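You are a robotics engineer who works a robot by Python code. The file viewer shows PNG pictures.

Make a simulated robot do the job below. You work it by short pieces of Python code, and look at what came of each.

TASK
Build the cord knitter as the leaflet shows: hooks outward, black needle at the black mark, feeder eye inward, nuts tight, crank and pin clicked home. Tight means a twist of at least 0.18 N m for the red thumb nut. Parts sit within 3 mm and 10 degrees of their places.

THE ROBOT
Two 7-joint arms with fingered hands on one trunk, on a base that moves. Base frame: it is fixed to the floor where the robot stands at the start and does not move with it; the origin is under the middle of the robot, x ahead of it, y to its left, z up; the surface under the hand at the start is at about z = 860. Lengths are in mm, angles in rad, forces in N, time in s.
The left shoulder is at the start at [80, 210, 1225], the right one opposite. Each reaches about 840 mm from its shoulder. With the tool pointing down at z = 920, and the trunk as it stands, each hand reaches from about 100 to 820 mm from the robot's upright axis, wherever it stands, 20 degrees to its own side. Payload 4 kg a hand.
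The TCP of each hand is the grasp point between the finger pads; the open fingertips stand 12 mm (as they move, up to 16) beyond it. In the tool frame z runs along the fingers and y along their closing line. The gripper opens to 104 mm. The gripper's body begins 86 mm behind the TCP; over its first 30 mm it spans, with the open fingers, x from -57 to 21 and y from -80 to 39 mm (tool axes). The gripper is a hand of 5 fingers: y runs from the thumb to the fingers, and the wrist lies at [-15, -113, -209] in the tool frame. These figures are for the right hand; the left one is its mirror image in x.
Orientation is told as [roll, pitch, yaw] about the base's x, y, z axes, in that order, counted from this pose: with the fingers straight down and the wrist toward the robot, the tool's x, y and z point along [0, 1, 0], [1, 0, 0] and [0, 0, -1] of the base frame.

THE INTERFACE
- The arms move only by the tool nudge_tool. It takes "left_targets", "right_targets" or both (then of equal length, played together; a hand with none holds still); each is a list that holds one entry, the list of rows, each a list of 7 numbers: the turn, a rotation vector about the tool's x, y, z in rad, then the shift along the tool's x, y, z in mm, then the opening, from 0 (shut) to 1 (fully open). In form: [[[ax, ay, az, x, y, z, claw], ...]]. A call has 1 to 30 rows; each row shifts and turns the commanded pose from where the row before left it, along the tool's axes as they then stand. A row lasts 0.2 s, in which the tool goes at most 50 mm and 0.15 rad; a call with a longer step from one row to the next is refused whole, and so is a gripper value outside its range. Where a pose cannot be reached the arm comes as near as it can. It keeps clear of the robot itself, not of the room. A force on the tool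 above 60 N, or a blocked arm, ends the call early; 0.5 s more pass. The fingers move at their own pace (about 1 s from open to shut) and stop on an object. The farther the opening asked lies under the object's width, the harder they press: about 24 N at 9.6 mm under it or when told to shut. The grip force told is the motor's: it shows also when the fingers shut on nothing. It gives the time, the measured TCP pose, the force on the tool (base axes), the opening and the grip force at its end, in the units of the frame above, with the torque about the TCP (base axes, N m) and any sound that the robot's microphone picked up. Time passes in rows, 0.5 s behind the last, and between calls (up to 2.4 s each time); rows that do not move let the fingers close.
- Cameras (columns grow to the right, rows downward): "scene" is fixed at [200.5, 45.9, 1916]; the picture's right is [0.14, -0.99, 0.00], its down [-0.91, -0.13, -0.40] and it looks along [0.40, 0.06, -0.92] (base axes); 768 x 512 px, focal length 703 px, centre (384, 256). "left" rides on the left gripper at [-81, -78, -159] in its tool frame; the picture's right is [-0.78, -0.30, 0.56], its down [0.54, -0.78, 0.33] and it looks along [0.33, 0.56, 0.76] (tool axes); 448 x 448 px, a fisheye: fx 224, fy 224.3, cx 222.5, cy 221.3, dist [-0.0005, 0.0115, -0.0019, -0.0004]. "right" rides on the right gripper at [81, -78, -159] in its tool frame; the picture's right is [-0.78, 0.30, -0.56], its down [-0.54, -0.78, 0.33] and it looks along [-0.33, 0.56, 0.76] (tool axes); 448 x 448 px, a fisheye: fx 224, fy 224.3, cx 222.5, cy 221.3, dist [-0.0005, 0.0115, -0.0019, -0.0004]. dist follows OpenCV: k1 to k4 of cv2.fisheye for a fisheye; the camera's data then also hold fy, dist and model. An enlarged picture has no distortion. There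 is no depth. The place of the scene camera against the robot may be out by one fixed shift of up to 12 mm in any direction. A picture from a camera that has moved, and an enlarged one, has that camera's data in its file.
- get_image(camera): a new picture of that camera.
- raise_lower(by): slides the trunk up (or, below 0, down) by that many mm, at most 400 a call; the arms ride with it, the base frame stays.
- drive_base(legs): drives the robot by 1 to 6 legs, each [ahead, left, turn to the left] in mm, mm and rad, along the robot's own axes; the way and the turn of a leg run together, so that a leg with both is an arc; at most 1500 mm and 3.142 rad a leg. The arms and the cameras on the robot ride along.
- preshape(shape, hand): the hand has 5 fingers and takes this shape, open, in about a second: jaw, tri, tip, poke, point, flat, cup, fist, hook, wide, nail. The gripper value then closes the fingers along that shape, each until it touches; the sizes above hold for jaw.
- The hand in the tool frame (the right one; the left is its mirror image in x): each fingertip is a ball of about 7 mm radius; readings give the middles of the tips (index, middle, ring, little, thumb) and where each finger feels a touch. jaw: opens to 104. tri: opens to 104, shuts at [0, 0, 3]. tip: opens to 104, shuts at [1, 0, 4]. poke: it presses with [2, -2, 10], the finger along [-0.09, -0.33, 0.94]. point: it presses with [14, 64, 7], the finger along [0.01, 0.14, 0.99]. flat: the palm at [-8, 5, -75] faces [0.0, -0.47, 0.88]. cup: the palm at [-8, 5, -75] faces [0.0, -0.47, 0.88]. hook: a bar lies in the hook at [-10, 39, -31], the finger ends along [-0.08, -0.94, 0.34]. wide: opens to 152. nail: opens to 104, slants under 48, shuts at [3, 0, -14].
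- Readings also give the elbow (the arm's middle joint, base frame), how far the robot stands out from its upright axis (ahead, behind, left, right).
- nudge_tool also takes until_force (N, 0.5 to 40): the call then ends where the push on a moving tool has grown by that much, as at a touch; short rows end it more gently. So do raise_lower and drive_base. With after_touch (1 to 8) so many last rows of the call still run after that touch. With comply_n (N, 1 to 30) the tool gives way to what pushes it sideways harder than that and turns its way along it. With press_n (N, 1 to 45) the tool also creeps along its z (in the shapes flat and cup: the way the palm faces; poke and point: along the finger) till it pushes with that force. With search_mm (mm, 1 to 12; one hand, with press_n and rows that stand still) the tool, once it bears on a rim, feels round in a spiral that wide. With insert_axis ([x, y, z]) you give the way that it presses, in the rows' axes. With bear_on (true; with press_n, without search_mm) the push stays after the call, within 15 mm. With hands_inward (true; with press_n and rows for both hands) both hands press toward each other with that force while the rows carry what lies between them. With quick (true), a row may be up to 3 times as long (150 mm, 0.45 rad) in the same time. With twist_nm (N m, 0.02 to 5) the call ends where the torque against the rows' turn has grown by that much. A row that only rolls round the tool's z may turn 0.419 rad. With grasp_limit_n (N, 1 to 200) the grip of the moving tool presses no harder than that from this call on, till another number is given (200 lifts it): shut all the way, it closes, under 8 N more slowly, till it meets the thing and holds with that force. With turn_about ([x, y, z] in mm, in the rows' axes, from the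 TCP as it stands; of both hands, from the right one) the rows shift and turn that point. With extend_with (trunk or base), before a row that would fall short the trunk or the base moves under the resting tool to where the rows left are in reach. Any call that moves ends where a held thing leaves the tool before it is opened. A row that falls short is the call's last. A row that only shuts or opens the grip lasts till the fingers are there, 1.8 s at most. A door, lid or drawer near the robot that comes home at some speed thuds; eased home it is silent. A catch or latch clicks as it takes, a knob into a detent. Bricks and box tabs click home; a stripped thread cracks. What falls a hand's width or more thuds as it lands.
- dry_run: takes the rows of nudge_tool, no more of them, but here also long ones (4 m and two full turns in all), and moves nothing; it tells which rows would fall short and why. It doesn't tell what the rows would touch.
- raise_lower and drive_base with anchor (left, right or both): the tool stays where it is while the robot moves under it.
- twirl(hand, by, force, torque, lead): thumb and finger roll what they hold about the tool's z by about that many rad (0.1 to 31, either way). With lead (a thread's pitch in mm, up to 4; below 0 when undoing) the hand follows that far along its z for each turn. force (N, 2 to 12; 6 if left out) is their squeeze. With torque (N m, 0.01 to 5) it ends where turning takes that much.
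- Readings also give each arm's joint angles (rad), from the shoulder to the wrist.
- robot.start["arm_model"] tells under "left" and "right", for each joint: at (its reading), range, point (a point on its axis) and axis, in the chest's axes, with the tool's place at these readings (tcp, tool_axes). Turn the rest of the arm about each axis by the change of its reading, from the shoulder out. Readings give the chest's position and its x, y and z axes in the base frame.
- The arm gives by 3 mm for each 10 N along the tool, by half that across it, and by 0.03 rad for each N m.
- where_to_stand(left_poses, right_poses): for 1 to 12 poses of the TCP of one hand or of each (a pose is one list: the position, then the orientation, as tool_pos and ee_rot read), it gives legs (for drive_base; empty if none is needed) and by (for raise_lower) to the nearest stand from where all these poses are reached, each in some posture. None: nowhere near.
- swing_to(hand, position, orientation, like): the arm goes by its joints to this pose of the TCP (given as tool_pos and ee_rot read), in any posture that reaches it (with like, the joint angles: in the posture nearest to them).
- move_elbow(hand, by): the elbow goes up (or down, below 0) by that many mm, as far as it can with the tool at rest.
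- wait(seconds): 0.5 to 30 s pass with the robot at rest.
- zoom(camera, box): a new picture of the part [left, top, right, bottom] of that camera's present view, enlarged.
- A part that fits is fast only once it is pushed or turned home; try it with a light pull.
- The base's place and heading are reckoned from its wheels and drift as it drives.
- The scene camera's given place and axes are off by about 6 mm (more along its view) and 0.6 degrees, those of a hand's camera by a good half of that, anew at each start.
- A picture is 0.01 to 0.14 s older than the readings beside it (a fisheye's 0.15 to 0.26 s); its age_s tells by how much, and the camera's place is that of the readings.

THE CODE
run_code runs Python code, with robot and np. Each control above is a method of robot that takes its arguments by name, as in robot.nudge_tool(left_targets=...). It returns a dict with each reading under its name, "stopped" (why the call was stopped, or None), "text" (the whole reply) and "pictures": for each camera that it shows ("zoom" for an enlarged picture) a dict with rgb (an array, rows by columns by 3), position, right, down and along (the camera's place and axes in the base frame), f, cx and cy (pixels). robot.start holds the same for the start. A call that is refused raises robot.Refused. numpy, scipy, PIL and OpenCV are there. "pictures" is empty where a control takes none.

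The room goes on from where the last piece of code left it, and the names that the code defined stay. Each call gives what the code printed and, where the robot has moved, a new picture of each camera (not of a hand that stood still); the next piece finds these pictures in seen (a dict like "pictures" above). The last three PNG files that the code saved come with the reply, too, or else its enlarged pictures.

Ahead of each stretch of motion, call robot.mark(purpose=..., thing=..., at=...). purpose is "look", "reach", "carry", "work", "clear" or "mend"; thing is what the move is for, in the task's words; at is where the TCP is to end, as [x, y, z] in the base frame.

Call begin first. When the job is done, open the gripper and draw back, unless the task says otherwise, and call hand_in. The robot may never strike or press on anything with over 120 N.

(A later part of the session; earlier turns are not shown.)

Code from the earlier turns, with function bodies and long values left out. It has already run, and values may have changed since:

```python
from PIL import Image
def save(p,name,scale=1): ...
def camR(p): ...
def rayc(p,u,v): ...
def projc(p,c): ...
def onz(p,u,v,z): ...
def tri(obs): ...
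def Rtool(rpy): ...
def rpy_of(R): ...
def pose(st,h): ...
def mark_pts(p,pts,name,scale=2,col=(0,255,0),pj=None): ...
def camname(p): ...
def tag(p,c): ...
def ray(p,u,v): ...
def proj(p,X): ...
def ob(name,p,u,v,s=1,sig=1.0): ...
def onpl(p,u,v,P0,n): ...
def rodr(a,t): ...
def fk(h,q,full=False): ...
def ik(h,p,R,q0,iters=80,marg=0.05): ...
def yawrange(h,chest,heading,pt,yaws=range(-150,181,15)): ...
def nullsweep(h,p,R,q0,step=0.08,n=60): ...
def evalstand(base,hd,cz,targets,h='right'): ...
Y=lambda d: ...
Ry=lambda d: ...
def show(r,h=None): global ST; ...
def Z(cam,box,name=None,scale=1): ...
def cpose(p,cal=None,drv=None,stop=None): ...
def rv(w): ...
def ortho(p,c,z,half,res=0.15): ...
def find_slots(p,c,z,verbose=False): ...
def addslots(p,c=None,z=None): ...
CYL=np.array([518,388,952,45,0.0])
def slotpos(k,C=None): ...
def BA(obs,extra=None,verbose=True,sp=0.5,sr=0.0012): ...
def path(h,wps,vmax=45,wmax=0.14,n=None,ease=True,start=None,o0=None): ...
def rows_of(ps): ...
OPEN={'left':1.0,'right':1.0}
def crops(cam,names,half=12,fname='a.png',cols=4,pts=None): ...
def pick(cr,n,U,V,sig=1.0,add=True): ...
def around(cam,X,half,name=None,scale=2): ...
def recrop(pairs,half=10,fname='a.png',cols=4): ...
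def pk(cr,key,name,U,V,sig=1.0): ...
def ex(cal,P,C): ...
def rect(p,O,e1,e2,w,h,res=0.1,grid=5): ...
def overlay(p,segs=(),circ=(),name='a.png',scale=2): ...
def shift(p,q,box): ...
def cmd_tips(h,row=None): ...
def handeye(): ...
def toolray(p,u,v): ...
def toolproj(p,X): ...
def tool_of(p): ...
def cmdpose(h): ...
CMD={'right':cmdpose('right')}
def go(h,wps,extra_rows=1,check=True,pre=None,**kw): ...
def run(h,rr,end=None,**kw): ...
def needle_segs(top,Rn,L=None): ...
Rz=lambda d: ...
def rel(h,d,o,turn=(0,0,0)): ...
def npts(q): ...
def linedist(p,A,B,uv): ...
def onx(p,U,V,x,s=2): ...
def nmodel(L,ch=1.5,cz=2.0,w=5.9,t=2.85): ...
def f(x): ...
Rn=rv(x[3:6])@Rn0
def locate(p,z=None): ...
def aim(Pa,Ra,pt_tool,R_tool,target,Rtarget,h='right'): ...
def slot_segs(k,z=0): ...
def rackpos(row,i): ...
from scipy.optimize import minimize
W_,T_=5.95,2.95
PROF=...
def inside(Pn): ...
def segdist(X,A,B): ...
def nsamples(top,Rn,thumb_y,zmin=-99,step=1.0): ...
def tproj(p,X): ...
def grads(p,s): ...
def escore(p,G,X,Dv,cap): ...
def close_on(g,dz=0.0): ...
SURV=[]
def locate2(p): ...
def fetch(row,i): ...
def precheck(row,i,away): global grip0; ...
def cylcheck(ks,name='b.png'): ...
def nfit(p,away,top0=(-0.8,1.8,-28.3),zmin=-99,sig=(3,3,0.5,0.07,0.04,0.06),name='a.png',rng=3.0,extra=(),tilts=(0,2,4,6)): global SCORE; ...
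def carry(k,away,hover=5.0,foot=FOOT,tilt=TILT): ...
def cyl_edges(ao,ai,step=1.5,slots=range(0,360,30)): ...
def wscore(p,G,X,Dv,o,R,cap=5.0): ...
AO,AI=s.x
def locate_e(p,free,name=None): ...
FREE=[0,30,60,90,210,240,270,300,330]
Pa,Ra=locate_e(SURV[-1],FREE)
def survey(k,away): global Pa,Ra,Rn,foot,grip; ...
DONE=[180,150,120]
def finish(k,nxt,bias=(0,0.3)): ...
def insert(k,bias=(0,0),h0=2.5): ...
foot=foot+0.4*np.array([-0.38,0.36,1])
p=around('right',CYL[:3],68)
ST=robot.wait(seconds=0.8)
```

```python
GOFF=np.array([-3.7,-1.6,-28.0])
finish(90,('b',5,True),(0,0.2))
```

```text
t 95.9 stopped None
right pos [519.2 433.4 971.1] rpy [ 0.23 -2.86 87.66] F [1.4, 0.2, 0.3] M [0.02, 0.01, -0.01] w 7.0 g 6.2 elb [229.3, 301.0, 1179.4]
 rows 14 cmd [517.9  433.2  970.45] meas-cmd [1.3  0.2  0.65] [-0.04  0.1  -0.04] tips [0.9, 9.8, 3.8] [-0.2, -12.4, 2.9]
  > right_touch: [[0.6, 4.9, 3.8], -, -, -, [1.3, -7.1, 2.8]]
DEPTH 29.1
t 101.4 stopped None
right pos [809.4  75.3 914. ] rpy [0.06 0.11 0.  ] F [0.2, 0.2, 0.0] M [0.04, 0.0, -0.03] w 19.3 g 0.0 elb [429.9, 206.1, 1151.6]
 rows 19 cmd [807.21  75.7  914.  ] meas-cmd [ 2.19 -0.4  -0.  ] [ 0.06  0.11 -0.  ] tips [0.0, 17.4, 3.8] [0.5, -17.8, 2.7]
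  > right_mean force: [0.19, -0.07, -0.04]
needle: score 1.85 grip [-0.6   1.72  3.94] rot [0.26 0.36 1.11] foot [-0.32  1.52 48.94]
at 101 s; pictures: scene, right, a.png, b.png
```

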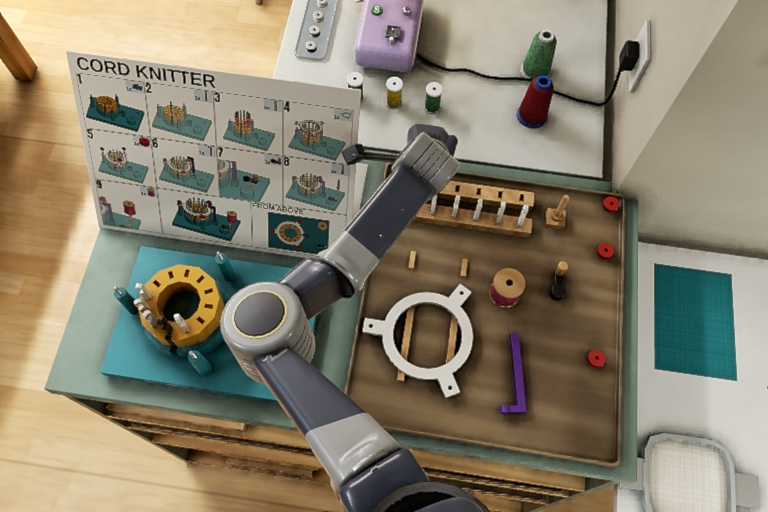

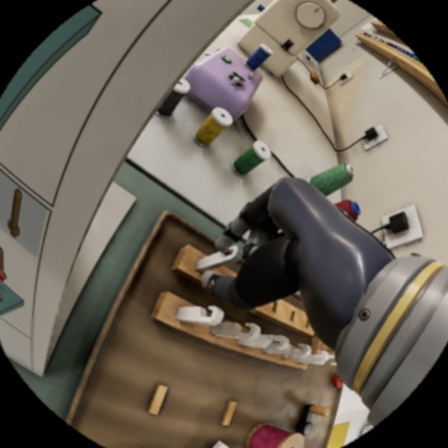

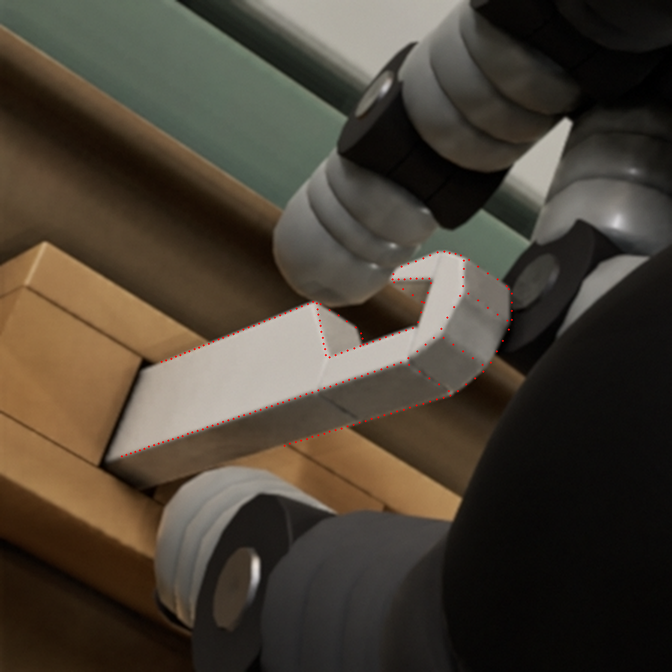

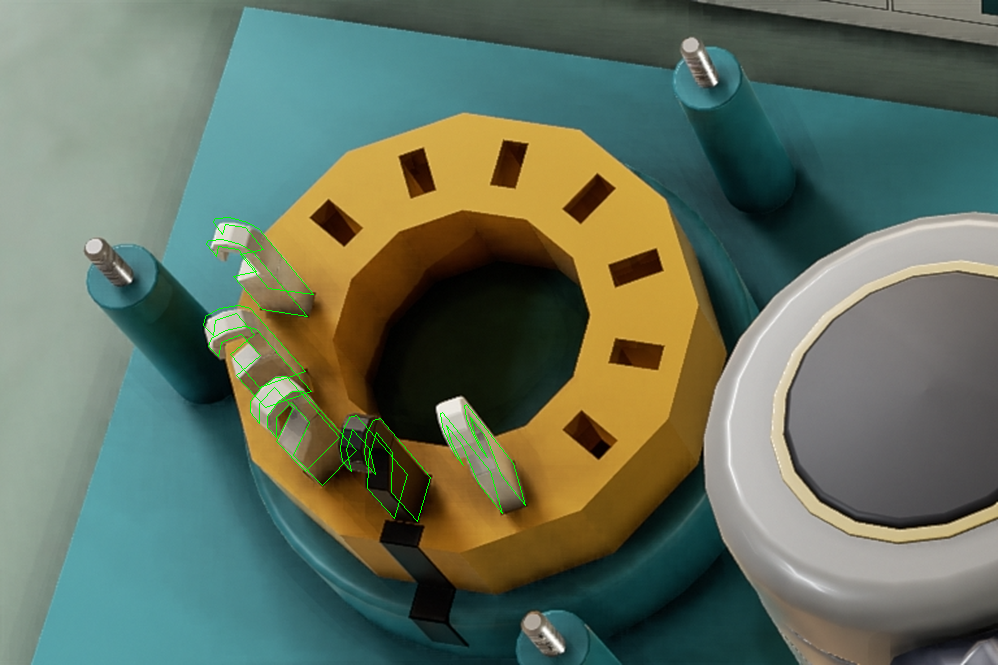

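```python
def bring(k,away,dz=0.0):
    global ST
    close_on(grip0,dz); carry(k,away,tilt=(3.4,0.3,-1.8) if away else (3.4,0.4,-0.5))
    ST=robot.wait(seconds=0.8); survey(k,away)
bring(60,True)
```

```text
t 103.1 stopped None
right pos [807.4  75.1 914.2] rpy [0.06 0.11 0.  ] F [0.5, 1.0, -0.6] M [0.01, -0.03, 0.0] w 7.2 g 6.3 elb [430.0, 203.8, 1148.1]
 rows 3 cmd [807.01  75.78 914.  ] meas-cmd [ 0.39 -0.68  0.2 ] [ 0.06  0.11 -0.  ] tips [1.0, 10.6, 4.2] [0.5, -12.9, 2.8]
  > right_mean force: [0.33, 0.15, -0.04]
  > right_touch: [[1.0, 5.3, 3.7], -, -, -, [-0.2, -6.4, 2.8]]
t 107.3 stopped None
right pos [ 542.8  427.5 1004.4] rpy [-0.29 -3.38 58.21] F [0.5, 0.6, -0.5] M [0.02, 0.02, -0.01] w 6.0 g 6.2 elb [188.3, 300.1, 1185.5]
 rows 18 cmd [ 542.03  426.56 1003.85] meas-cmd [0.77 0.94 0.55] [-0.04 -0.02  0.  ] tips [1.0, 10.6, 4.2] [0.8, -12.6, 3.1]
  > right_mean force: [0.03, 0.28, -0.03]
  > right_touch: [[1.0, 5.3, 3.4], -, -, -, [1.2, -6.0, 3.2]]
edges score 1.79 tool [ 541.83  426.52 1003.6 ] -cmd [-0.2  -0.04 -0.24] [ 0.07 -0.02 -0.03]
needle: score 1.53 grip [-0.58  1.78  3.92] rot [ 0.95  1.13 -0.22] foot [ 0.31  1.04 48.91]
foot-slot (tool axes) [ 1.02  3.12 -4.57]
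at 108 s; pictures: scene, right, a.png
```

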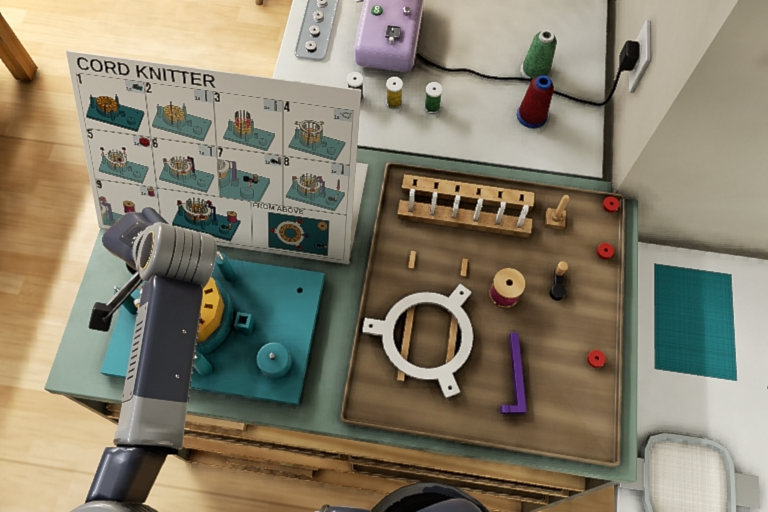

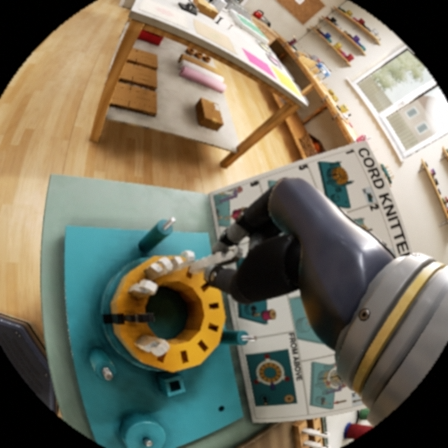

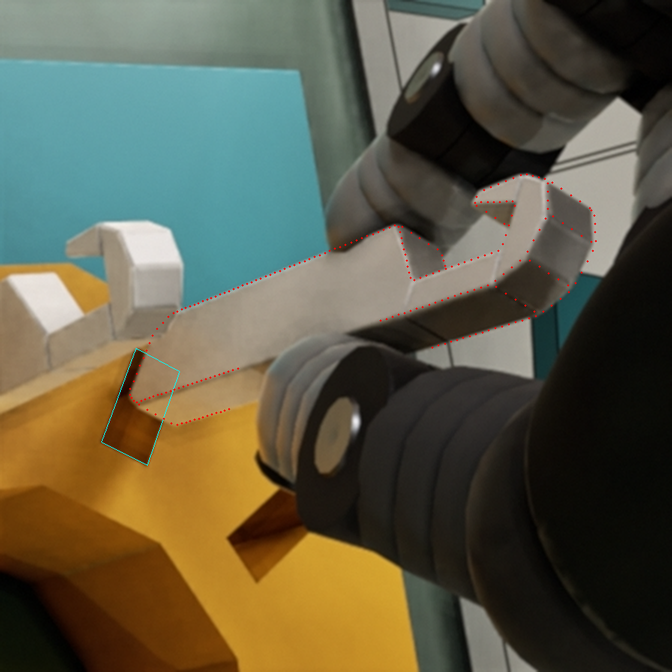

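```python
finish(60,('f',0,False),(0,0.0))
```

```text
t 111.4 stopped None
right pos [542.8 427.  969.9] rpy [-0.86 -0.97 59.76] F [0.1, -0.2, 0.0] M [0.02, -0.04, 0.0] w 6.0 g 6.4 elb [189.3, 298.1, 1171.8]
 rows 14 cmd [542.05 426.1  970.  ] meas-cmd [ 0.75  0.9  -0.1 ] [0.21 0.18 0.1 ] tips [1.0, 10.6, 4.2] [0.7, -12.4, 2.6]
  > right_touch: [[1.6, 4.8, 4.3], -, -, -, [2.0, -7.0, 3.0]]
DEPTH 29.2
t 117.1 stopped None
right pos [ 757.7 -105.1  915. ] rpy [0.11 0.06 0.06] F [-1.2, 0.4, 0.8] M [0.0, 0.0, -0.01] w 21.3 g 0.1 elb [483.4, 132.8, 1157.5]
 rows 20 cmd [ 756.  -105.5  914. ] meas-cmd [1.7 0.4 1. ] [0.11 0.06 0.06] tips [-0.6, 18.1, 3.7] [0.1, -19.0, 3.8]
  > right_mean force: [-0.14, -0.05, -0.12]
needle: score 1.90 grip [1.5  0.2  4.28] rot [0.31 0.18 1.37] foot [ 1.64 -0.05 49.27]
at 117 s; pictures: scene, right, a.png, b.png
```

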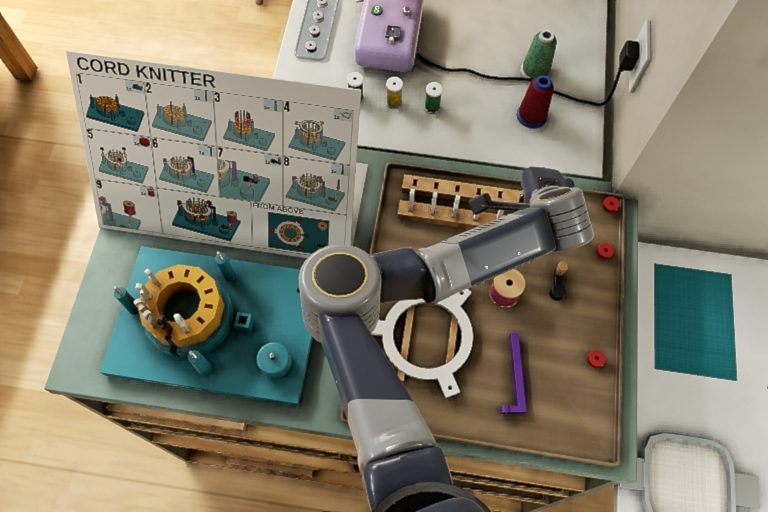

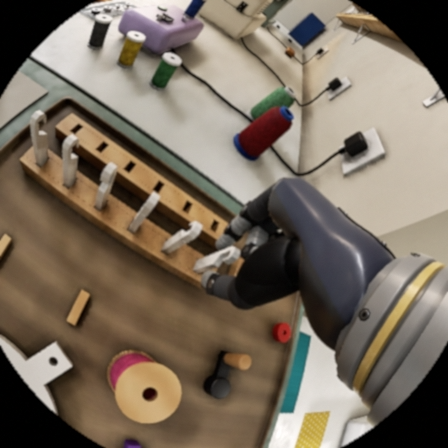

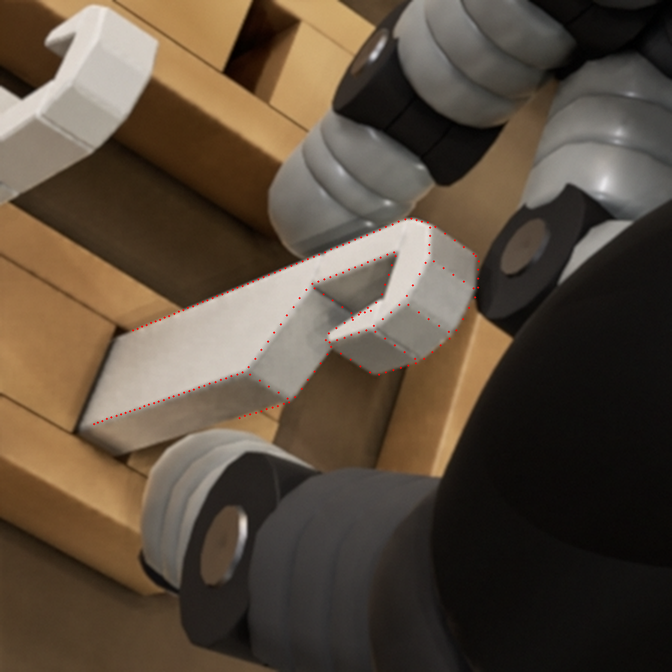

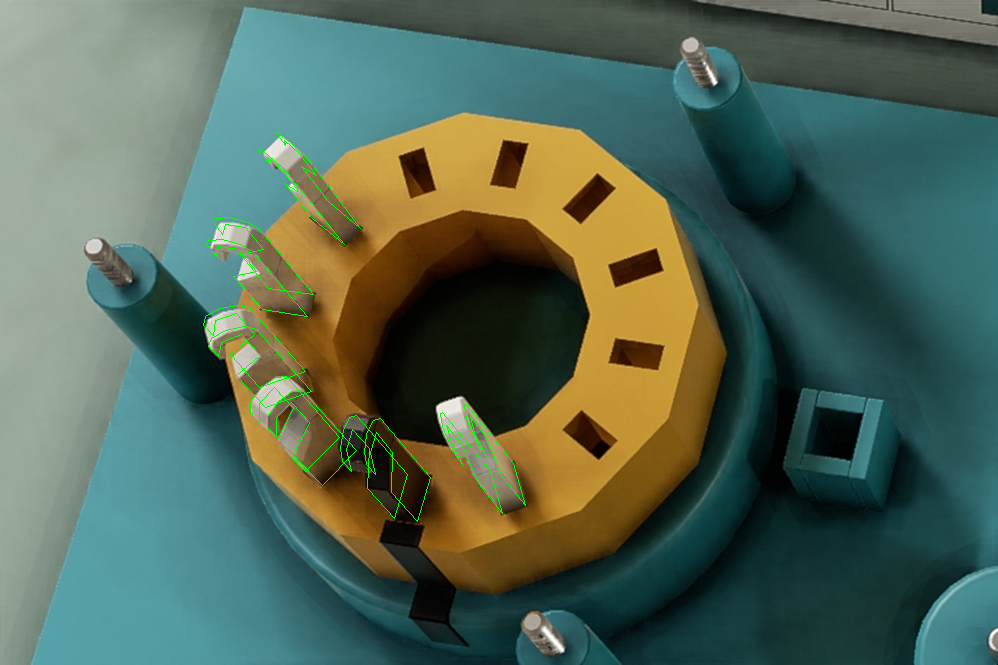

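```python
grip0=np.array([1.3,0.4,0]); bring(240,False,-0.6)
```

```text
t 118.8 stopped None
right pos [ 756.8 -104.5  913.9] rpy [ 0.11 -0.06  0.06] F [0.1, -0.5, 0.5] M [-0.02, 0.04, -0.01] w 9.9 g 6.5 elb [483.7, 131.2, 1159.0]
 rows 3 cmd [ 754.88 -103.9   913.4 ] meas-cmd [ 1.92 -0.6   0.5 ] [ 0.11 -0.06  0.06] tips [1.5, 12.4, 3.8] [0.2, -10.6, 2.3]
  > right_mean force: [-0.07, -0.05, 0.65]
  > right_touch: [[1.4, 7.9, 4.6], -, -, -, [-0.6, -5.9, 2.3]]
t 123.6 stopped None
right pos [ 496.6  352.1 1002.2] rpy [-0.17 -3.32 59.47] F [-0.3, 0.4, -0.4] M [0.0, 0.01, 0.01] w 9.2 g 6.8 elb [151.0, 297.0, 1179.6]
 rows 19 cmd [ 496.6   348.52 1003.84] meas-cmd [ 0.    3.58 -1.64] [ 0.04  0.22 -0.03] tips [1.5, 12.4, 3.8] [0.8, -9.5, 3.3]
  > right_mean force: [-0.07, 0.13, 0.01]
  > right_touch: [[0.9, 7.3, 3.8], -, -, -, [1.5, -4.9, 2.5]]
edges score 1.21 tool [ 495.62  348.82 1001.98] -cmd [-0.98  0.3  -1.86] [-0.09  0.02 -0.07]
needle: score 1.65 grip [-0.25  3.88  4.21] rot [2.16 0.31 0.38] foot [ 0.    2.18 49.18]
foot-slot (tool axes) [ 1.48  3.92 -2.7 ]
at 124 s; pictures: scene, right, a.png
```

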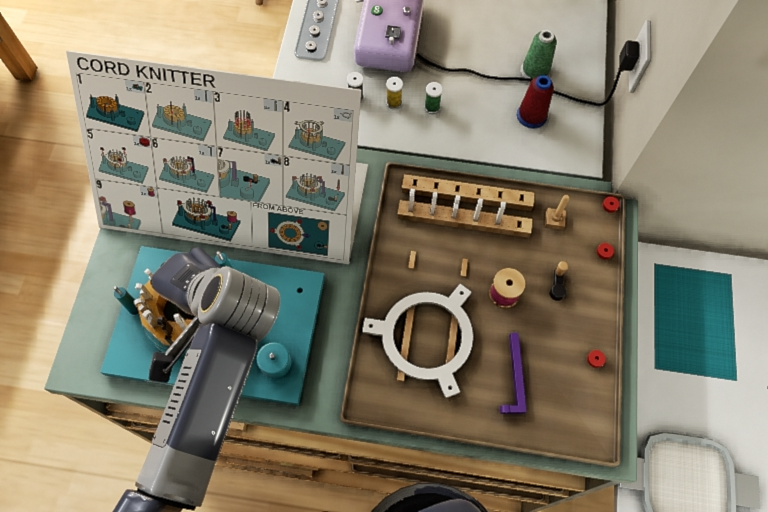

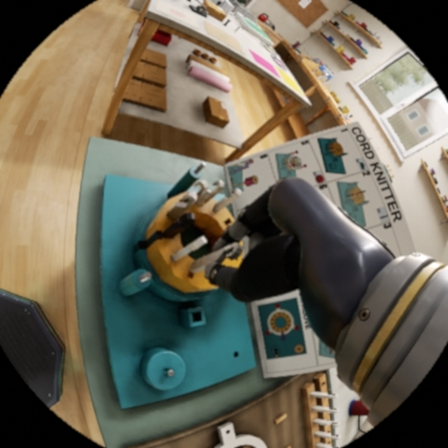

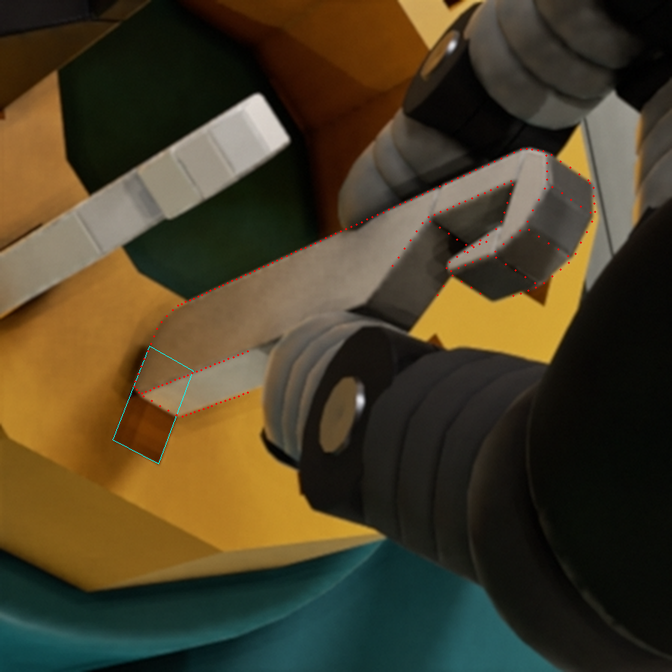

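```python
GOFF=np.array([-3.9,-0.5,-28.2])
finish(240,('f',1,True),(0,0.0))
```

```text
t 126.5 stopped stopped in row 8 (right hand): the force on the tool changed by as much as was asked; the commanded pose now lies on the row's line, as far along as the tool got
right pos [497.5 346.2 999.8] rpy [-0.4  -2.23 60.28] F [-0.2, -0.8, -0.4] M [0.0, -0.03, -0.02] w 9.3 g 6.5 elb [153.2, 294.5, 1176.0]
 rows 14 cmd [496.55 345.1  999.3 ] meas-cmd [0.95 1.1  0.5 ] [-0.07 -0.09 -0.01] tips [1.3, 10.4, 2.9] [0.5, -9.0, 2.4]
  > right_touch: [[1.2, 8.2, 3.4], -, -, -, [0.3, -3.8, 1.8]]
  > stopped in row 8 (right hand): the force on the tool changed by as much as was asked; the commanded pose now lies on the row's line, as far along as the tool got
DEPTH 1.7
Traceback (most recent call last):
  File "code68", line 3, in <module>
    finish(240,('f',1,True),(0,0.0))
    ~~~~~~^^^^^^^^^^^^^^^^^^^^^^^^^^
  File "code59", line 11, in finish
    assert dp>20,'not in'
           ^^^^^
AssertionError: not in
at 127 s; pictures: scene, right
```

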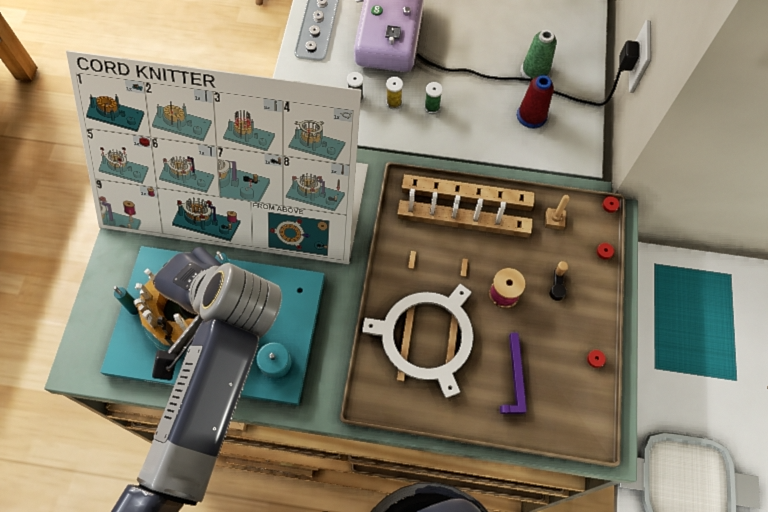

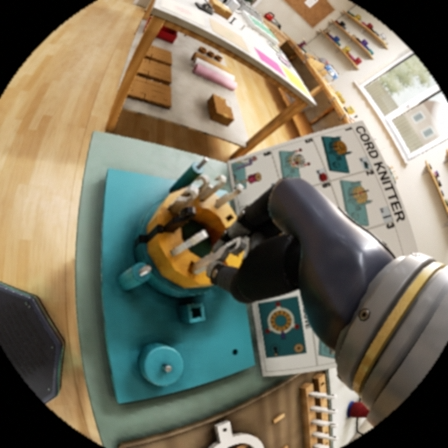

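```python
survey(240,False)
def mouth(k,away,name='b.png'):
    q=around('right',slotpos(k),38); yw=k if away else k-180
    im=rect(q,slotpos(k),Rz(yw)@[0,-1,0],Rz(yw)@[1,0,0],26,26,res=0.05,grid=0); Image.fromarray(im).save(name)
mouth(240,False)
```

```text
edges score 1.32 tool [497.11 344.98 998.71] -cmd [ 0.56 -0.12 -0.59] [-0.01 -0.06  0.09]
needle: score 1.55 grip [-1.78  7.23  3.47] rot [ 6.86 -0.64 -2.89] foot [-2.41  1.86 48.15]
foot-slot (tool axes) [-4.03 -0.03 -0.57]
at 127 s; pictures: a.png, b.png
```

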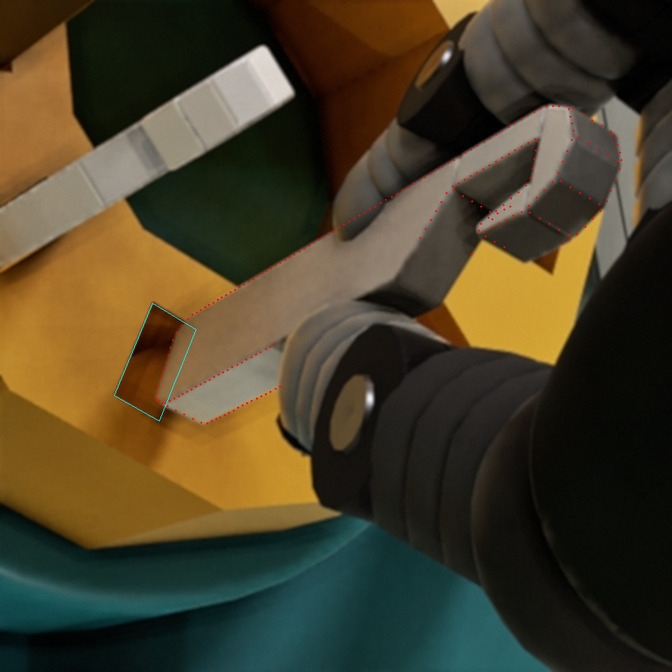

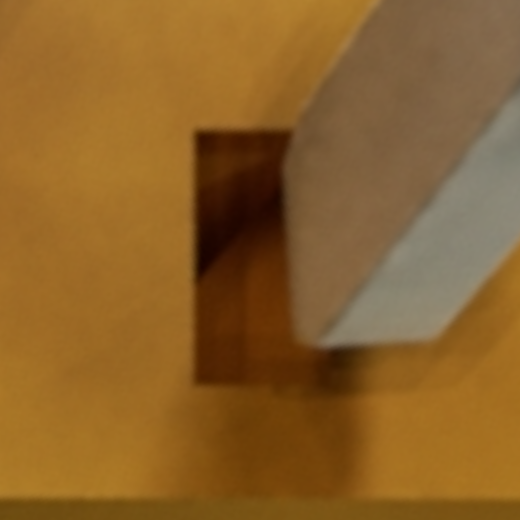

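```python
q=around('right',Pa+Ra@[0,0,8],38)
for z0 in (-29,-31,-33,-35):
    g_,f_,R_=nfit(q,False,top0=(-1.78+0.42*(-28.5-z0),7.2-0.40*(-28.5-z0),z0),sig=(3,3,0.2,0.1,0.04,0.06),name=None,rng=1,tilts=(6.5,))
    print(z0,Ra.T@(Pa+Ra@f_-slotpos(240)))
l3=around('left',(495,360,965),38,'a.png')
```

```text
needle: score 1.58 grip [-1.53  6.93  3.  ] rot [ 6.69 -0.77 -2.65] foot [-2.25  1.71 47.69]
-29 [-3.87 -0.19 -1.03]
needle: score 1.58 grip [-0.52  5.83  1.  ] rot [ 6.15 -1.2  -2.11] foot [-1.54  1.04 45.73]
-31 [-3.16 -0.86 -2.98]
needle: score 1.56 grip [ 0.51  4.68 -0.98] rot [ 5.55 -1.64 -1.55] foot [-0.83  0.35 43.79]
-33 [-2.44 -1.55 -4.93]
needle: score 1.52 grip [ 1.47  3.65 -2.87] rot [ 5.1  -1.99 -1.  ] foot [-0.13 -0.34 41.93]
-35 [-1.74 -2.24 -6.79]
at 127 s; pictures: a.png
```

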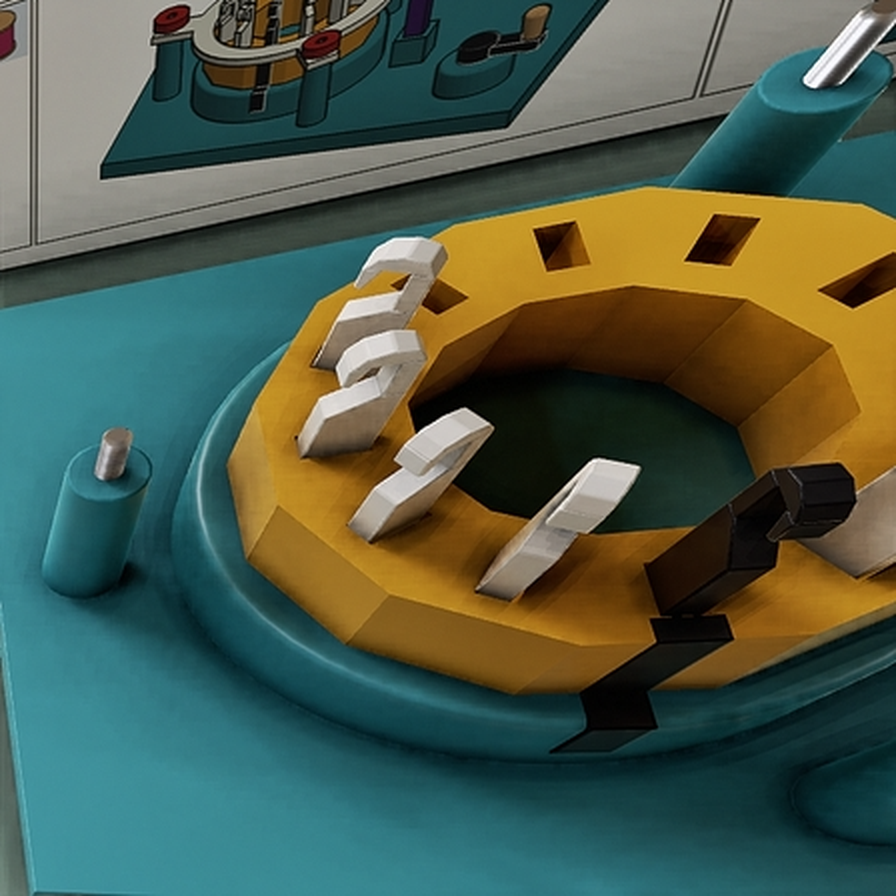

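```python
grip,foot,Rn=nfit(q,False,top0=(-0.5,5.8,-31.3),sig=(3,3,0.15,0.1,0.04,0.06),name=None,rng=1,tilts=(6,))
def align(k,h0=2.0,bias=(0,0)):
    Pc,Rc=aim(Pa,Ra,foot,Rn,slotpos(k)+[0,0,h0]+Ra@[bias[0],bias[1],0],Rz(k+np.degrees(CYL[4])))
    return go('right',[(Pc,Rc,0)],vmax=2.5,wmax=0.025,ease=False,n=2,extra_rows=3,check=False)
def survey(k,away,top0=(-0.8,2.5,-28.3),sz=0.5):
    global Pa,Ra,foot,Rn,grip
    p=around('right',CYL[:3],68); Pa,Ra=locate_e(p,FREE); p['cmd']=CMD['right']; SURV.append(p)
    q=around('right',Pa+Ra@[0,0,8],38)
    grip,foot,Rn=nfit(q,away,top0=top0,sig=(3,3,sz,0.08,0.04,0.06),extra=slot_segs(k))
    print('foot-slot (tool axes)',Ra.T@(Pa+Ra@foot-slotpos(k)))
robot.mark(purpose='mend',thing='white needle',at=[498,349,970])
align(240,2.0); survey(240,False,(-0.5,5.8,-31.3),0.15); mouth(240,False)
```

```text
needle: score 1.58 grip [-0.37  5.67  0.7 ] rot [ 6.06 -1.26 -2.01] foot [-1.44  0.94 45.44]
t 128.0 stopped None
right pos [492.6 344.2 998.6] rpy [ 1.38 -5.84 57.87] F [-0.4, -0.4, -1.0] M [-0.03, -0.02, -0.03] w 9.3 g 6.4 elb [147.1, 293.0, 1173.0]
 rows 7 cmd [493.95 344.44 997.8 ] meas-cmd [-1.35 -0.24  0.8 ] [-0.17  0.04  0.2 ] tips [1.3, 10.4, 2.9] [0.5, -9.0, 2.4]
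  > right_mean force: [0.1, -0.09, -0.09]
  > right_touch: [[1.3, 8.6, 3.0], -, -, -, [0.5, -3.9, 2.3]]
edges score 1.22 tool [492.43 342.98 997.69] -cmd [-1.52 -1.46 -0.11] [ 0.01 -0.03  0.05]
needle: score 1.61 grip [-0.4   5.17  0.7 ] rot [ 4.48 -1.08 -2.45] foot [-1.32  1.67 45.56]
foot-slot (tool axes) [ 1.26 -1.24 -2.55]
at 128 s; pictures: scene, right, a.png, b.png
```

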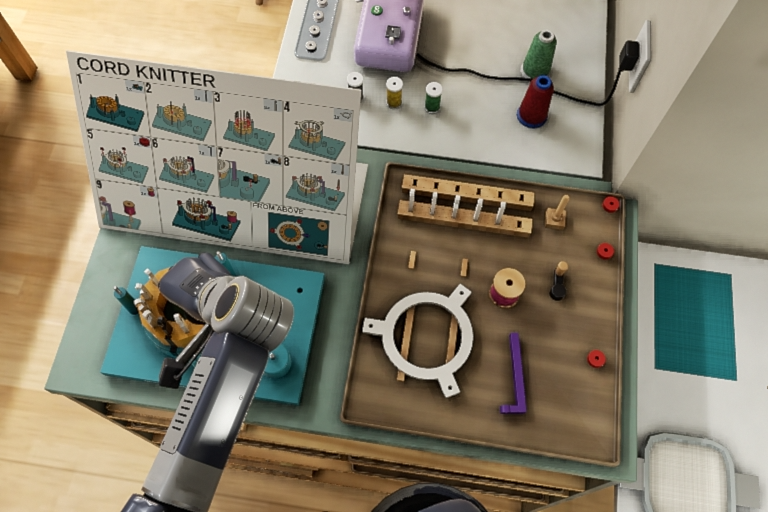

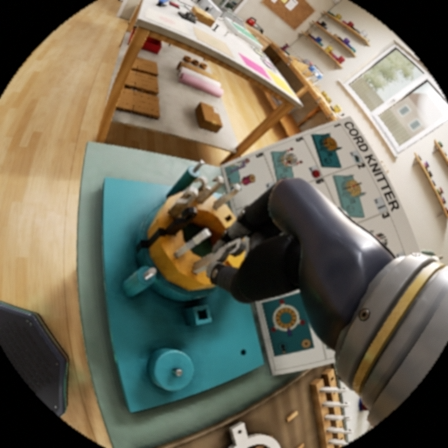

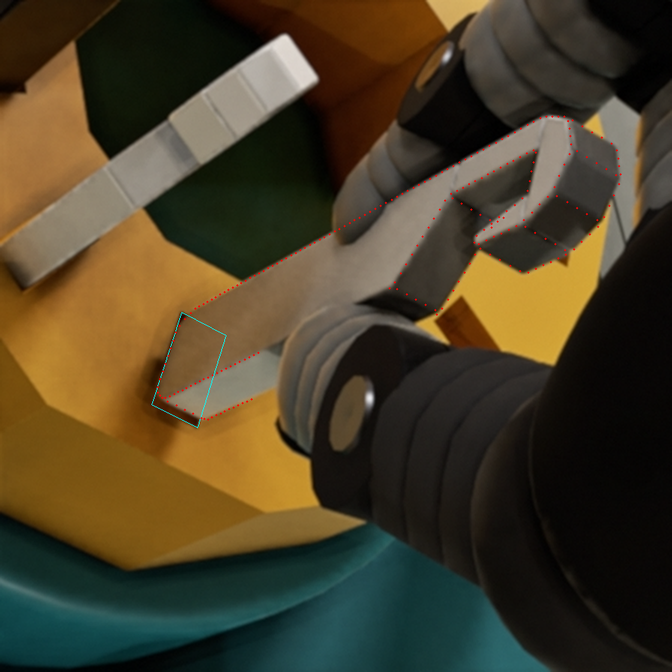

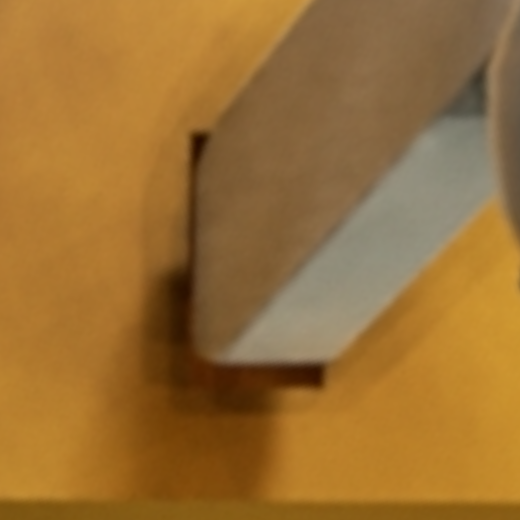

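```python
def creep(d,n=2,still=2,**kw):
    C0,Rc=CMD['right']; d=np.array(d,float)
    return run('right',[rel('right',d/n,OPEN['right'])]*n+[rel('right',(0,0,0),OPEN['right'])]*still,end=(C0+d,Rc),**kw)
creep((0.6,-0.1,-1.2)); survey(240,False,(-0.5,5.2,-31.3),0.15); mouth(240,False)
```

```text
t 128.9 stopped None
right pos [494.  344.2 996.3] rpy [ 1.38 -5.84 57.87] F [-0.1, -0.8, -0.5] M [0.03, 0.02, 0.01] w 9.3 g 6.9 elb [151.0, 291.4, 1174.9]
 rows 4 cmd [494.55 344.34 996.6 ] meas-cmd [-0.55 -0.14 -0.3 ] [-0.17  0.04  0.2 ] tips [1.3, 10.4, 2.9] [0.5, -9.0, 2.4]
  > right_mean force: [0.29, 0.07, -0.09]
  > right_touch: [[1.7, 7.5, 2.8], -, -, -, [0.2, -3.6, 1.5]]
edges score 1.26 tool [494.05 342.49 996.75] -cmd [-0.5  -1.85  0.15] [-0.   -0.02  0.08]
needle: score 1.63 grip [-0.4   5.17  0.71] rot [ 4.5  -1.04 -2.64] foot [-1.3   1.66 45.56]
foot-slot (tool axes) [-0.37 -0.92 -1.6 ]
at 129 s; pictures: scene, a.png, b.png
```

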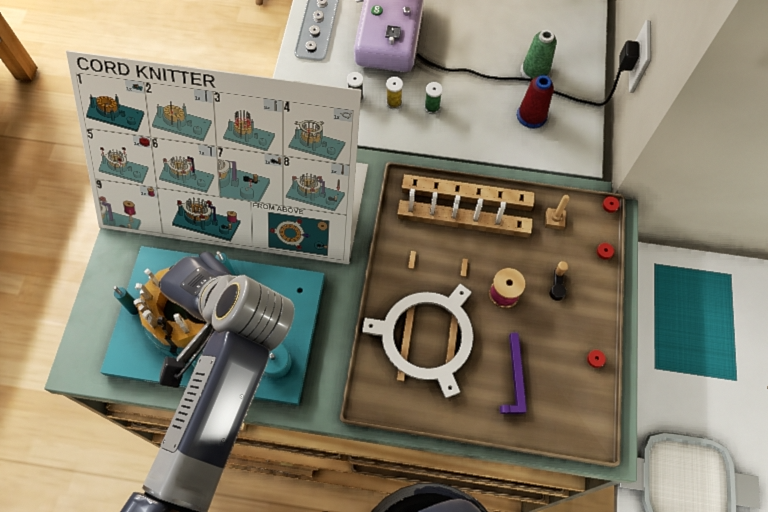

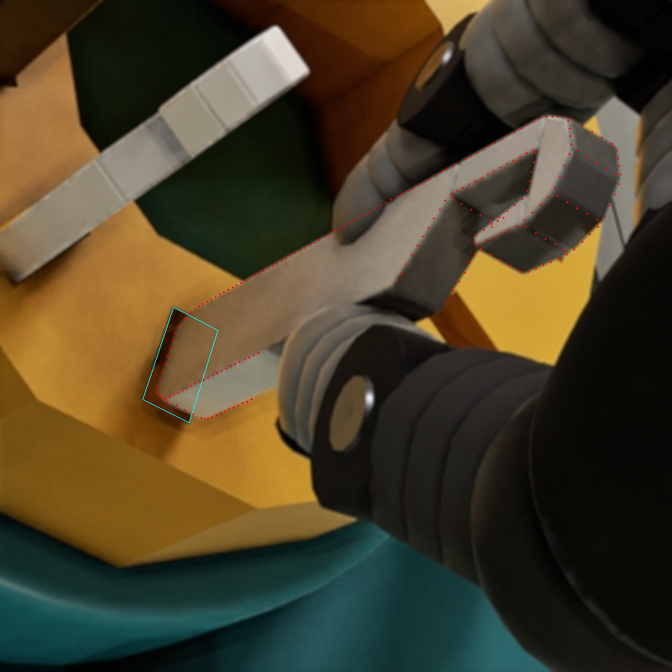

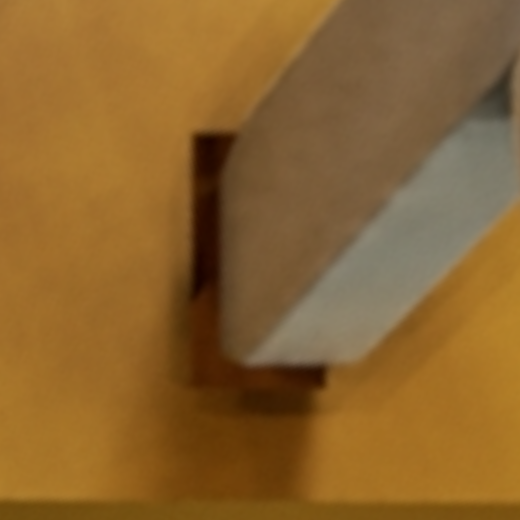

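```python
def sink(k,dxy=(0,0)):
    C0,Rc=CMD['right']; h=(Pa+Ra@foot-slotpos(k))[2]; d=Ra@[dxy[0],dxy[1],0]; d[2]=0
    n=int(np.ceil(h+2.5)); rr=[rel('right',d*(i==0)+[0,0,-(h+2.5)/n],0) for i in range(n)]
    rr+=[rel('right',(0,0,-s),0) for s in (2,3,5,5,4,3,2,2)]
    run('right',rr,until_force=3.0)
    depth=C0[2]-CMD['right'][0][2]-h; print('DEPTH %.1f'%depth); return depth
def finish2(k,nxt,dxy=(0,0)):
    dp=sink(k,dxy)
    assert dp>20,'not in'
    FREE.remove(k); DONE.append(k)
    if nxt: fetch(*nxt[:2]); precheck(*nxt); cylcheck(DONE)
finish2(240,('f',1,True),(0.1,0.5))
```

```text
t 131.7 stopped stopped in row 11 (right hand): the force on the tool changed by as much as was asked; the commanded pose now lies on the row's line, as far along as the tool got
right pos [495.1 345.9 972.8] rpy [ 1.38 -5.84 57.87] F [0.8, -0.5, -0.3] M [-0.03, 0.02, 0.0] w 9.2 g 6.7 elb [143.4, 288.9, 1155.8]
 rows 12 cmd [494.55 345.2  972.6 ] meas-cmd [0.55 0.7  0.2 ] [-0.17  0.06  0.19] tips [1.3, 10.4, 2.9] [1.7, -9.2, 1.6]
  > right_touch: [[0.8, 8.1, 2.8], -, -, -, [0.1, -4.1, 2.4]]
  > stopped in row 11 (right hand): the force on the tool changed by as much as was asked; the commanded pose now lies on the row's line, as far along as the tool got
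DEPTH 22.5
t 136.8 stopped None
right pos [755.3 -68.4 913.4] rpy [0.11 0.11 0.11] F [0.2, 0.1, -0.8] M [0.03, 0.0, 0.01] w 18.3 g 0.0 elb [467.4, 158.7, 1151.1]
 rows 19 cmd [755.98 -68.16 913.8 ] meas-cmd [-0.68 -0.24 -0.4 ] [0.11 0.11 0.11] tips [0.0, 18.0, 5.1] [0.0, -18.2, 2.9]
  > right_mean force: [-0.01, -0.24, 0.1]
needle: score 1.91 grip [-0.28  3.26  3.87] rot [0.24 0.19 1.11] foot [-0.13  3.08 48.87]
at 137 s; pictures: scene, right, a.png, b.png
```

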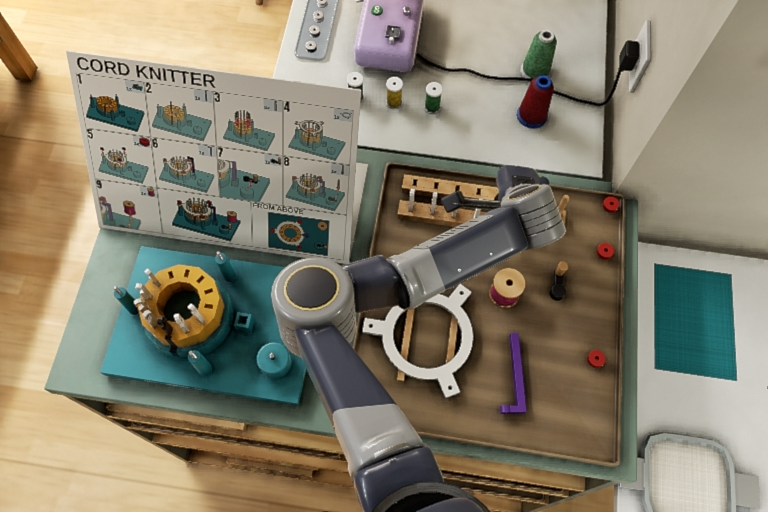

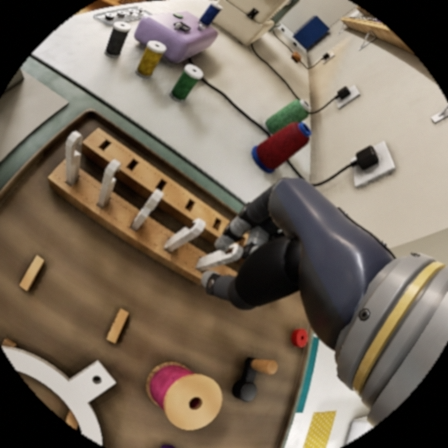

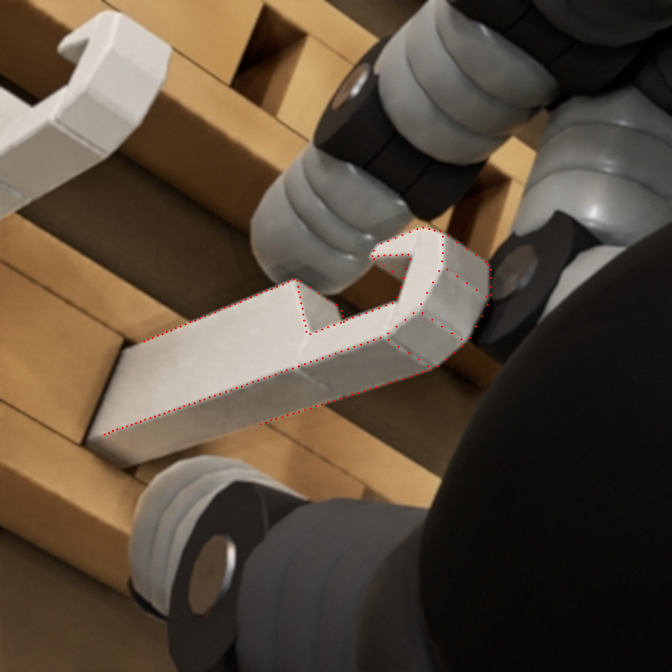

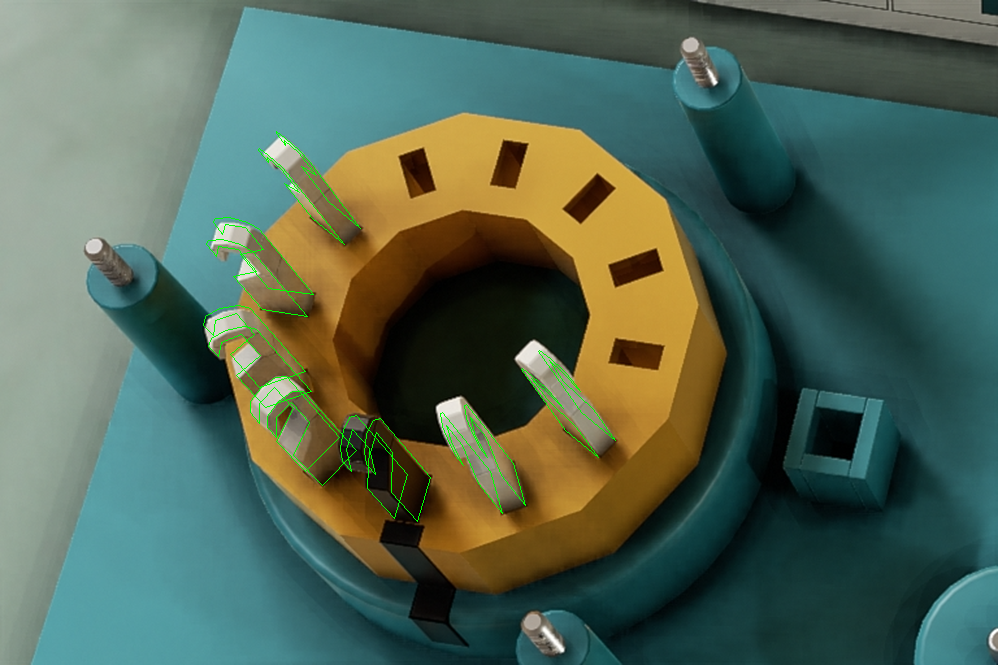

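```python
def wsamples(p,top,Rn,zmin=-45,step=1.0):
    cam=cpose(p)[0]; E=[]
    for i in range(len(PROF)):
        a,b=PROF[i],PROF[(i+1)%len(PROF)]
        for s in (-T_,T_): E.append(((a[0],s,a[1]),(b[0],s,b[1])))
        E.append(((a[0],-T_,a[1]),(a[0],T_,a[1])))
    S=[];D=[];cn=Rn.T@(cam-top)
    for A,B in E:
        A,B=np.array(A),np.array(B); Ln=np.linalg.norm(B-A); n=max(1,int(Ln/step))
        for t in (np.arange(n)+.5)/n:
            X=A+t*(B-A)
            if X[2]<zmin: continue
            d=(cn-X)/np.linalg.norm(cn-X)
            if inside(X+np.arange(0.3,40,0.6)[:,None]*d).any(): continue
            S.append(X);D.append((B-A)/Ln)
    return np.array(S),np.array(D)
def heights(ks,pics):
    Gs=[grads(p,1.3) for p in pics]; out={}
    for k in ks:
        Rk=Rz(k); SD=[wsamples(p,slotpos(k)+[0,0,50],Rk) for p in pics]
        def c(x):
            R=rv([x[1]*.015,x[2]*.015,0])@Rk; top=slotpos(k)+[0,0,-10]+R@[0,0,60+x[0]]
            return -sum(wscore(p,G,top+S@R.T,D@R.T,*cpose(p)) for p,G,(S,D) in zip(pics,Gs,SD))+0.02*(x[1]**2+x[2]**2)
        b=min((c([h,a,b_]),h,a,b_) for h in np.arange(-4,7,.5) for a in (-1,0,1) for b_ in (-1,0,1))
        s=minimize(c,b[1:],method='Nelder-Mead',options=dict(xatol=.05,fatol=1e-3)); out[k]=50+s.x[0]
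        print(k,'height %.1f'%out[k],'lean deg',np.degrees(s.x[1:]*.015),'score %.2f'%-s.fun)
    return out
def relock(p):
    """shift a fixed camera's picture onto the cylinder's edges"""
    S,D=cyl_edges(AO,AI,slots=FREE); G=grads(p,1.2); o,R=cpose(p)
    b=min((-wscore(p,G,S,D,o+R@[a,b,0],R),a,b) for a in np.arange(-4,4,.4) for b in np.arange(-4,4,.4))
    s=minimize(lambda x:-wscore(p,G,S,D,o+R@[x[0],x[1],0],R),b[1:],method='Nelder-Mead'); p['position']=np.array(p['position'])+R@[s.x[0],s.x[1],0]; return s.x
ps=Z('scene',[120,250,248,355]); pl=around('left',(500,400,975),38); print(relock(ps),relock(pl))
heights(DONE,[ps]); print(); heights([60,90,120,150,180],[ps,pl]); save(ps,'a.png',1.5)
```

```text
[-0. -0.] [ 4.11 -0.79]
180 height 51.7 lean deg [-0. -0.] score 0.97
150 height 50.0 lean deg [0. 0.] score 1.41
120 height 48.2 lean deg [0. 0.] score 1.46
210 height 55.6 lean deg [0.43 0.  ] score 1.71
90 height 46.9 lean deg [0. 0.] score 1.57
60 height 47.0 lean deg [0. 0.] score 1.53
240 height 56.4 lean deg [0.   0.43] score 1.72

60 height 47.2 lean deg [0.52 0.  ] score 3.42
90 height 47.0 lean deg [ 0. -0.] score 3.37
120 height 48.1 lean deg [0. 0.] score 3.26
150 height 49.2 lean deg [0.   0.56] score 3.14
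180 height 51.5 lean deg [-0.  0.] score 1.79
at 137 s; pictures: a.png
```

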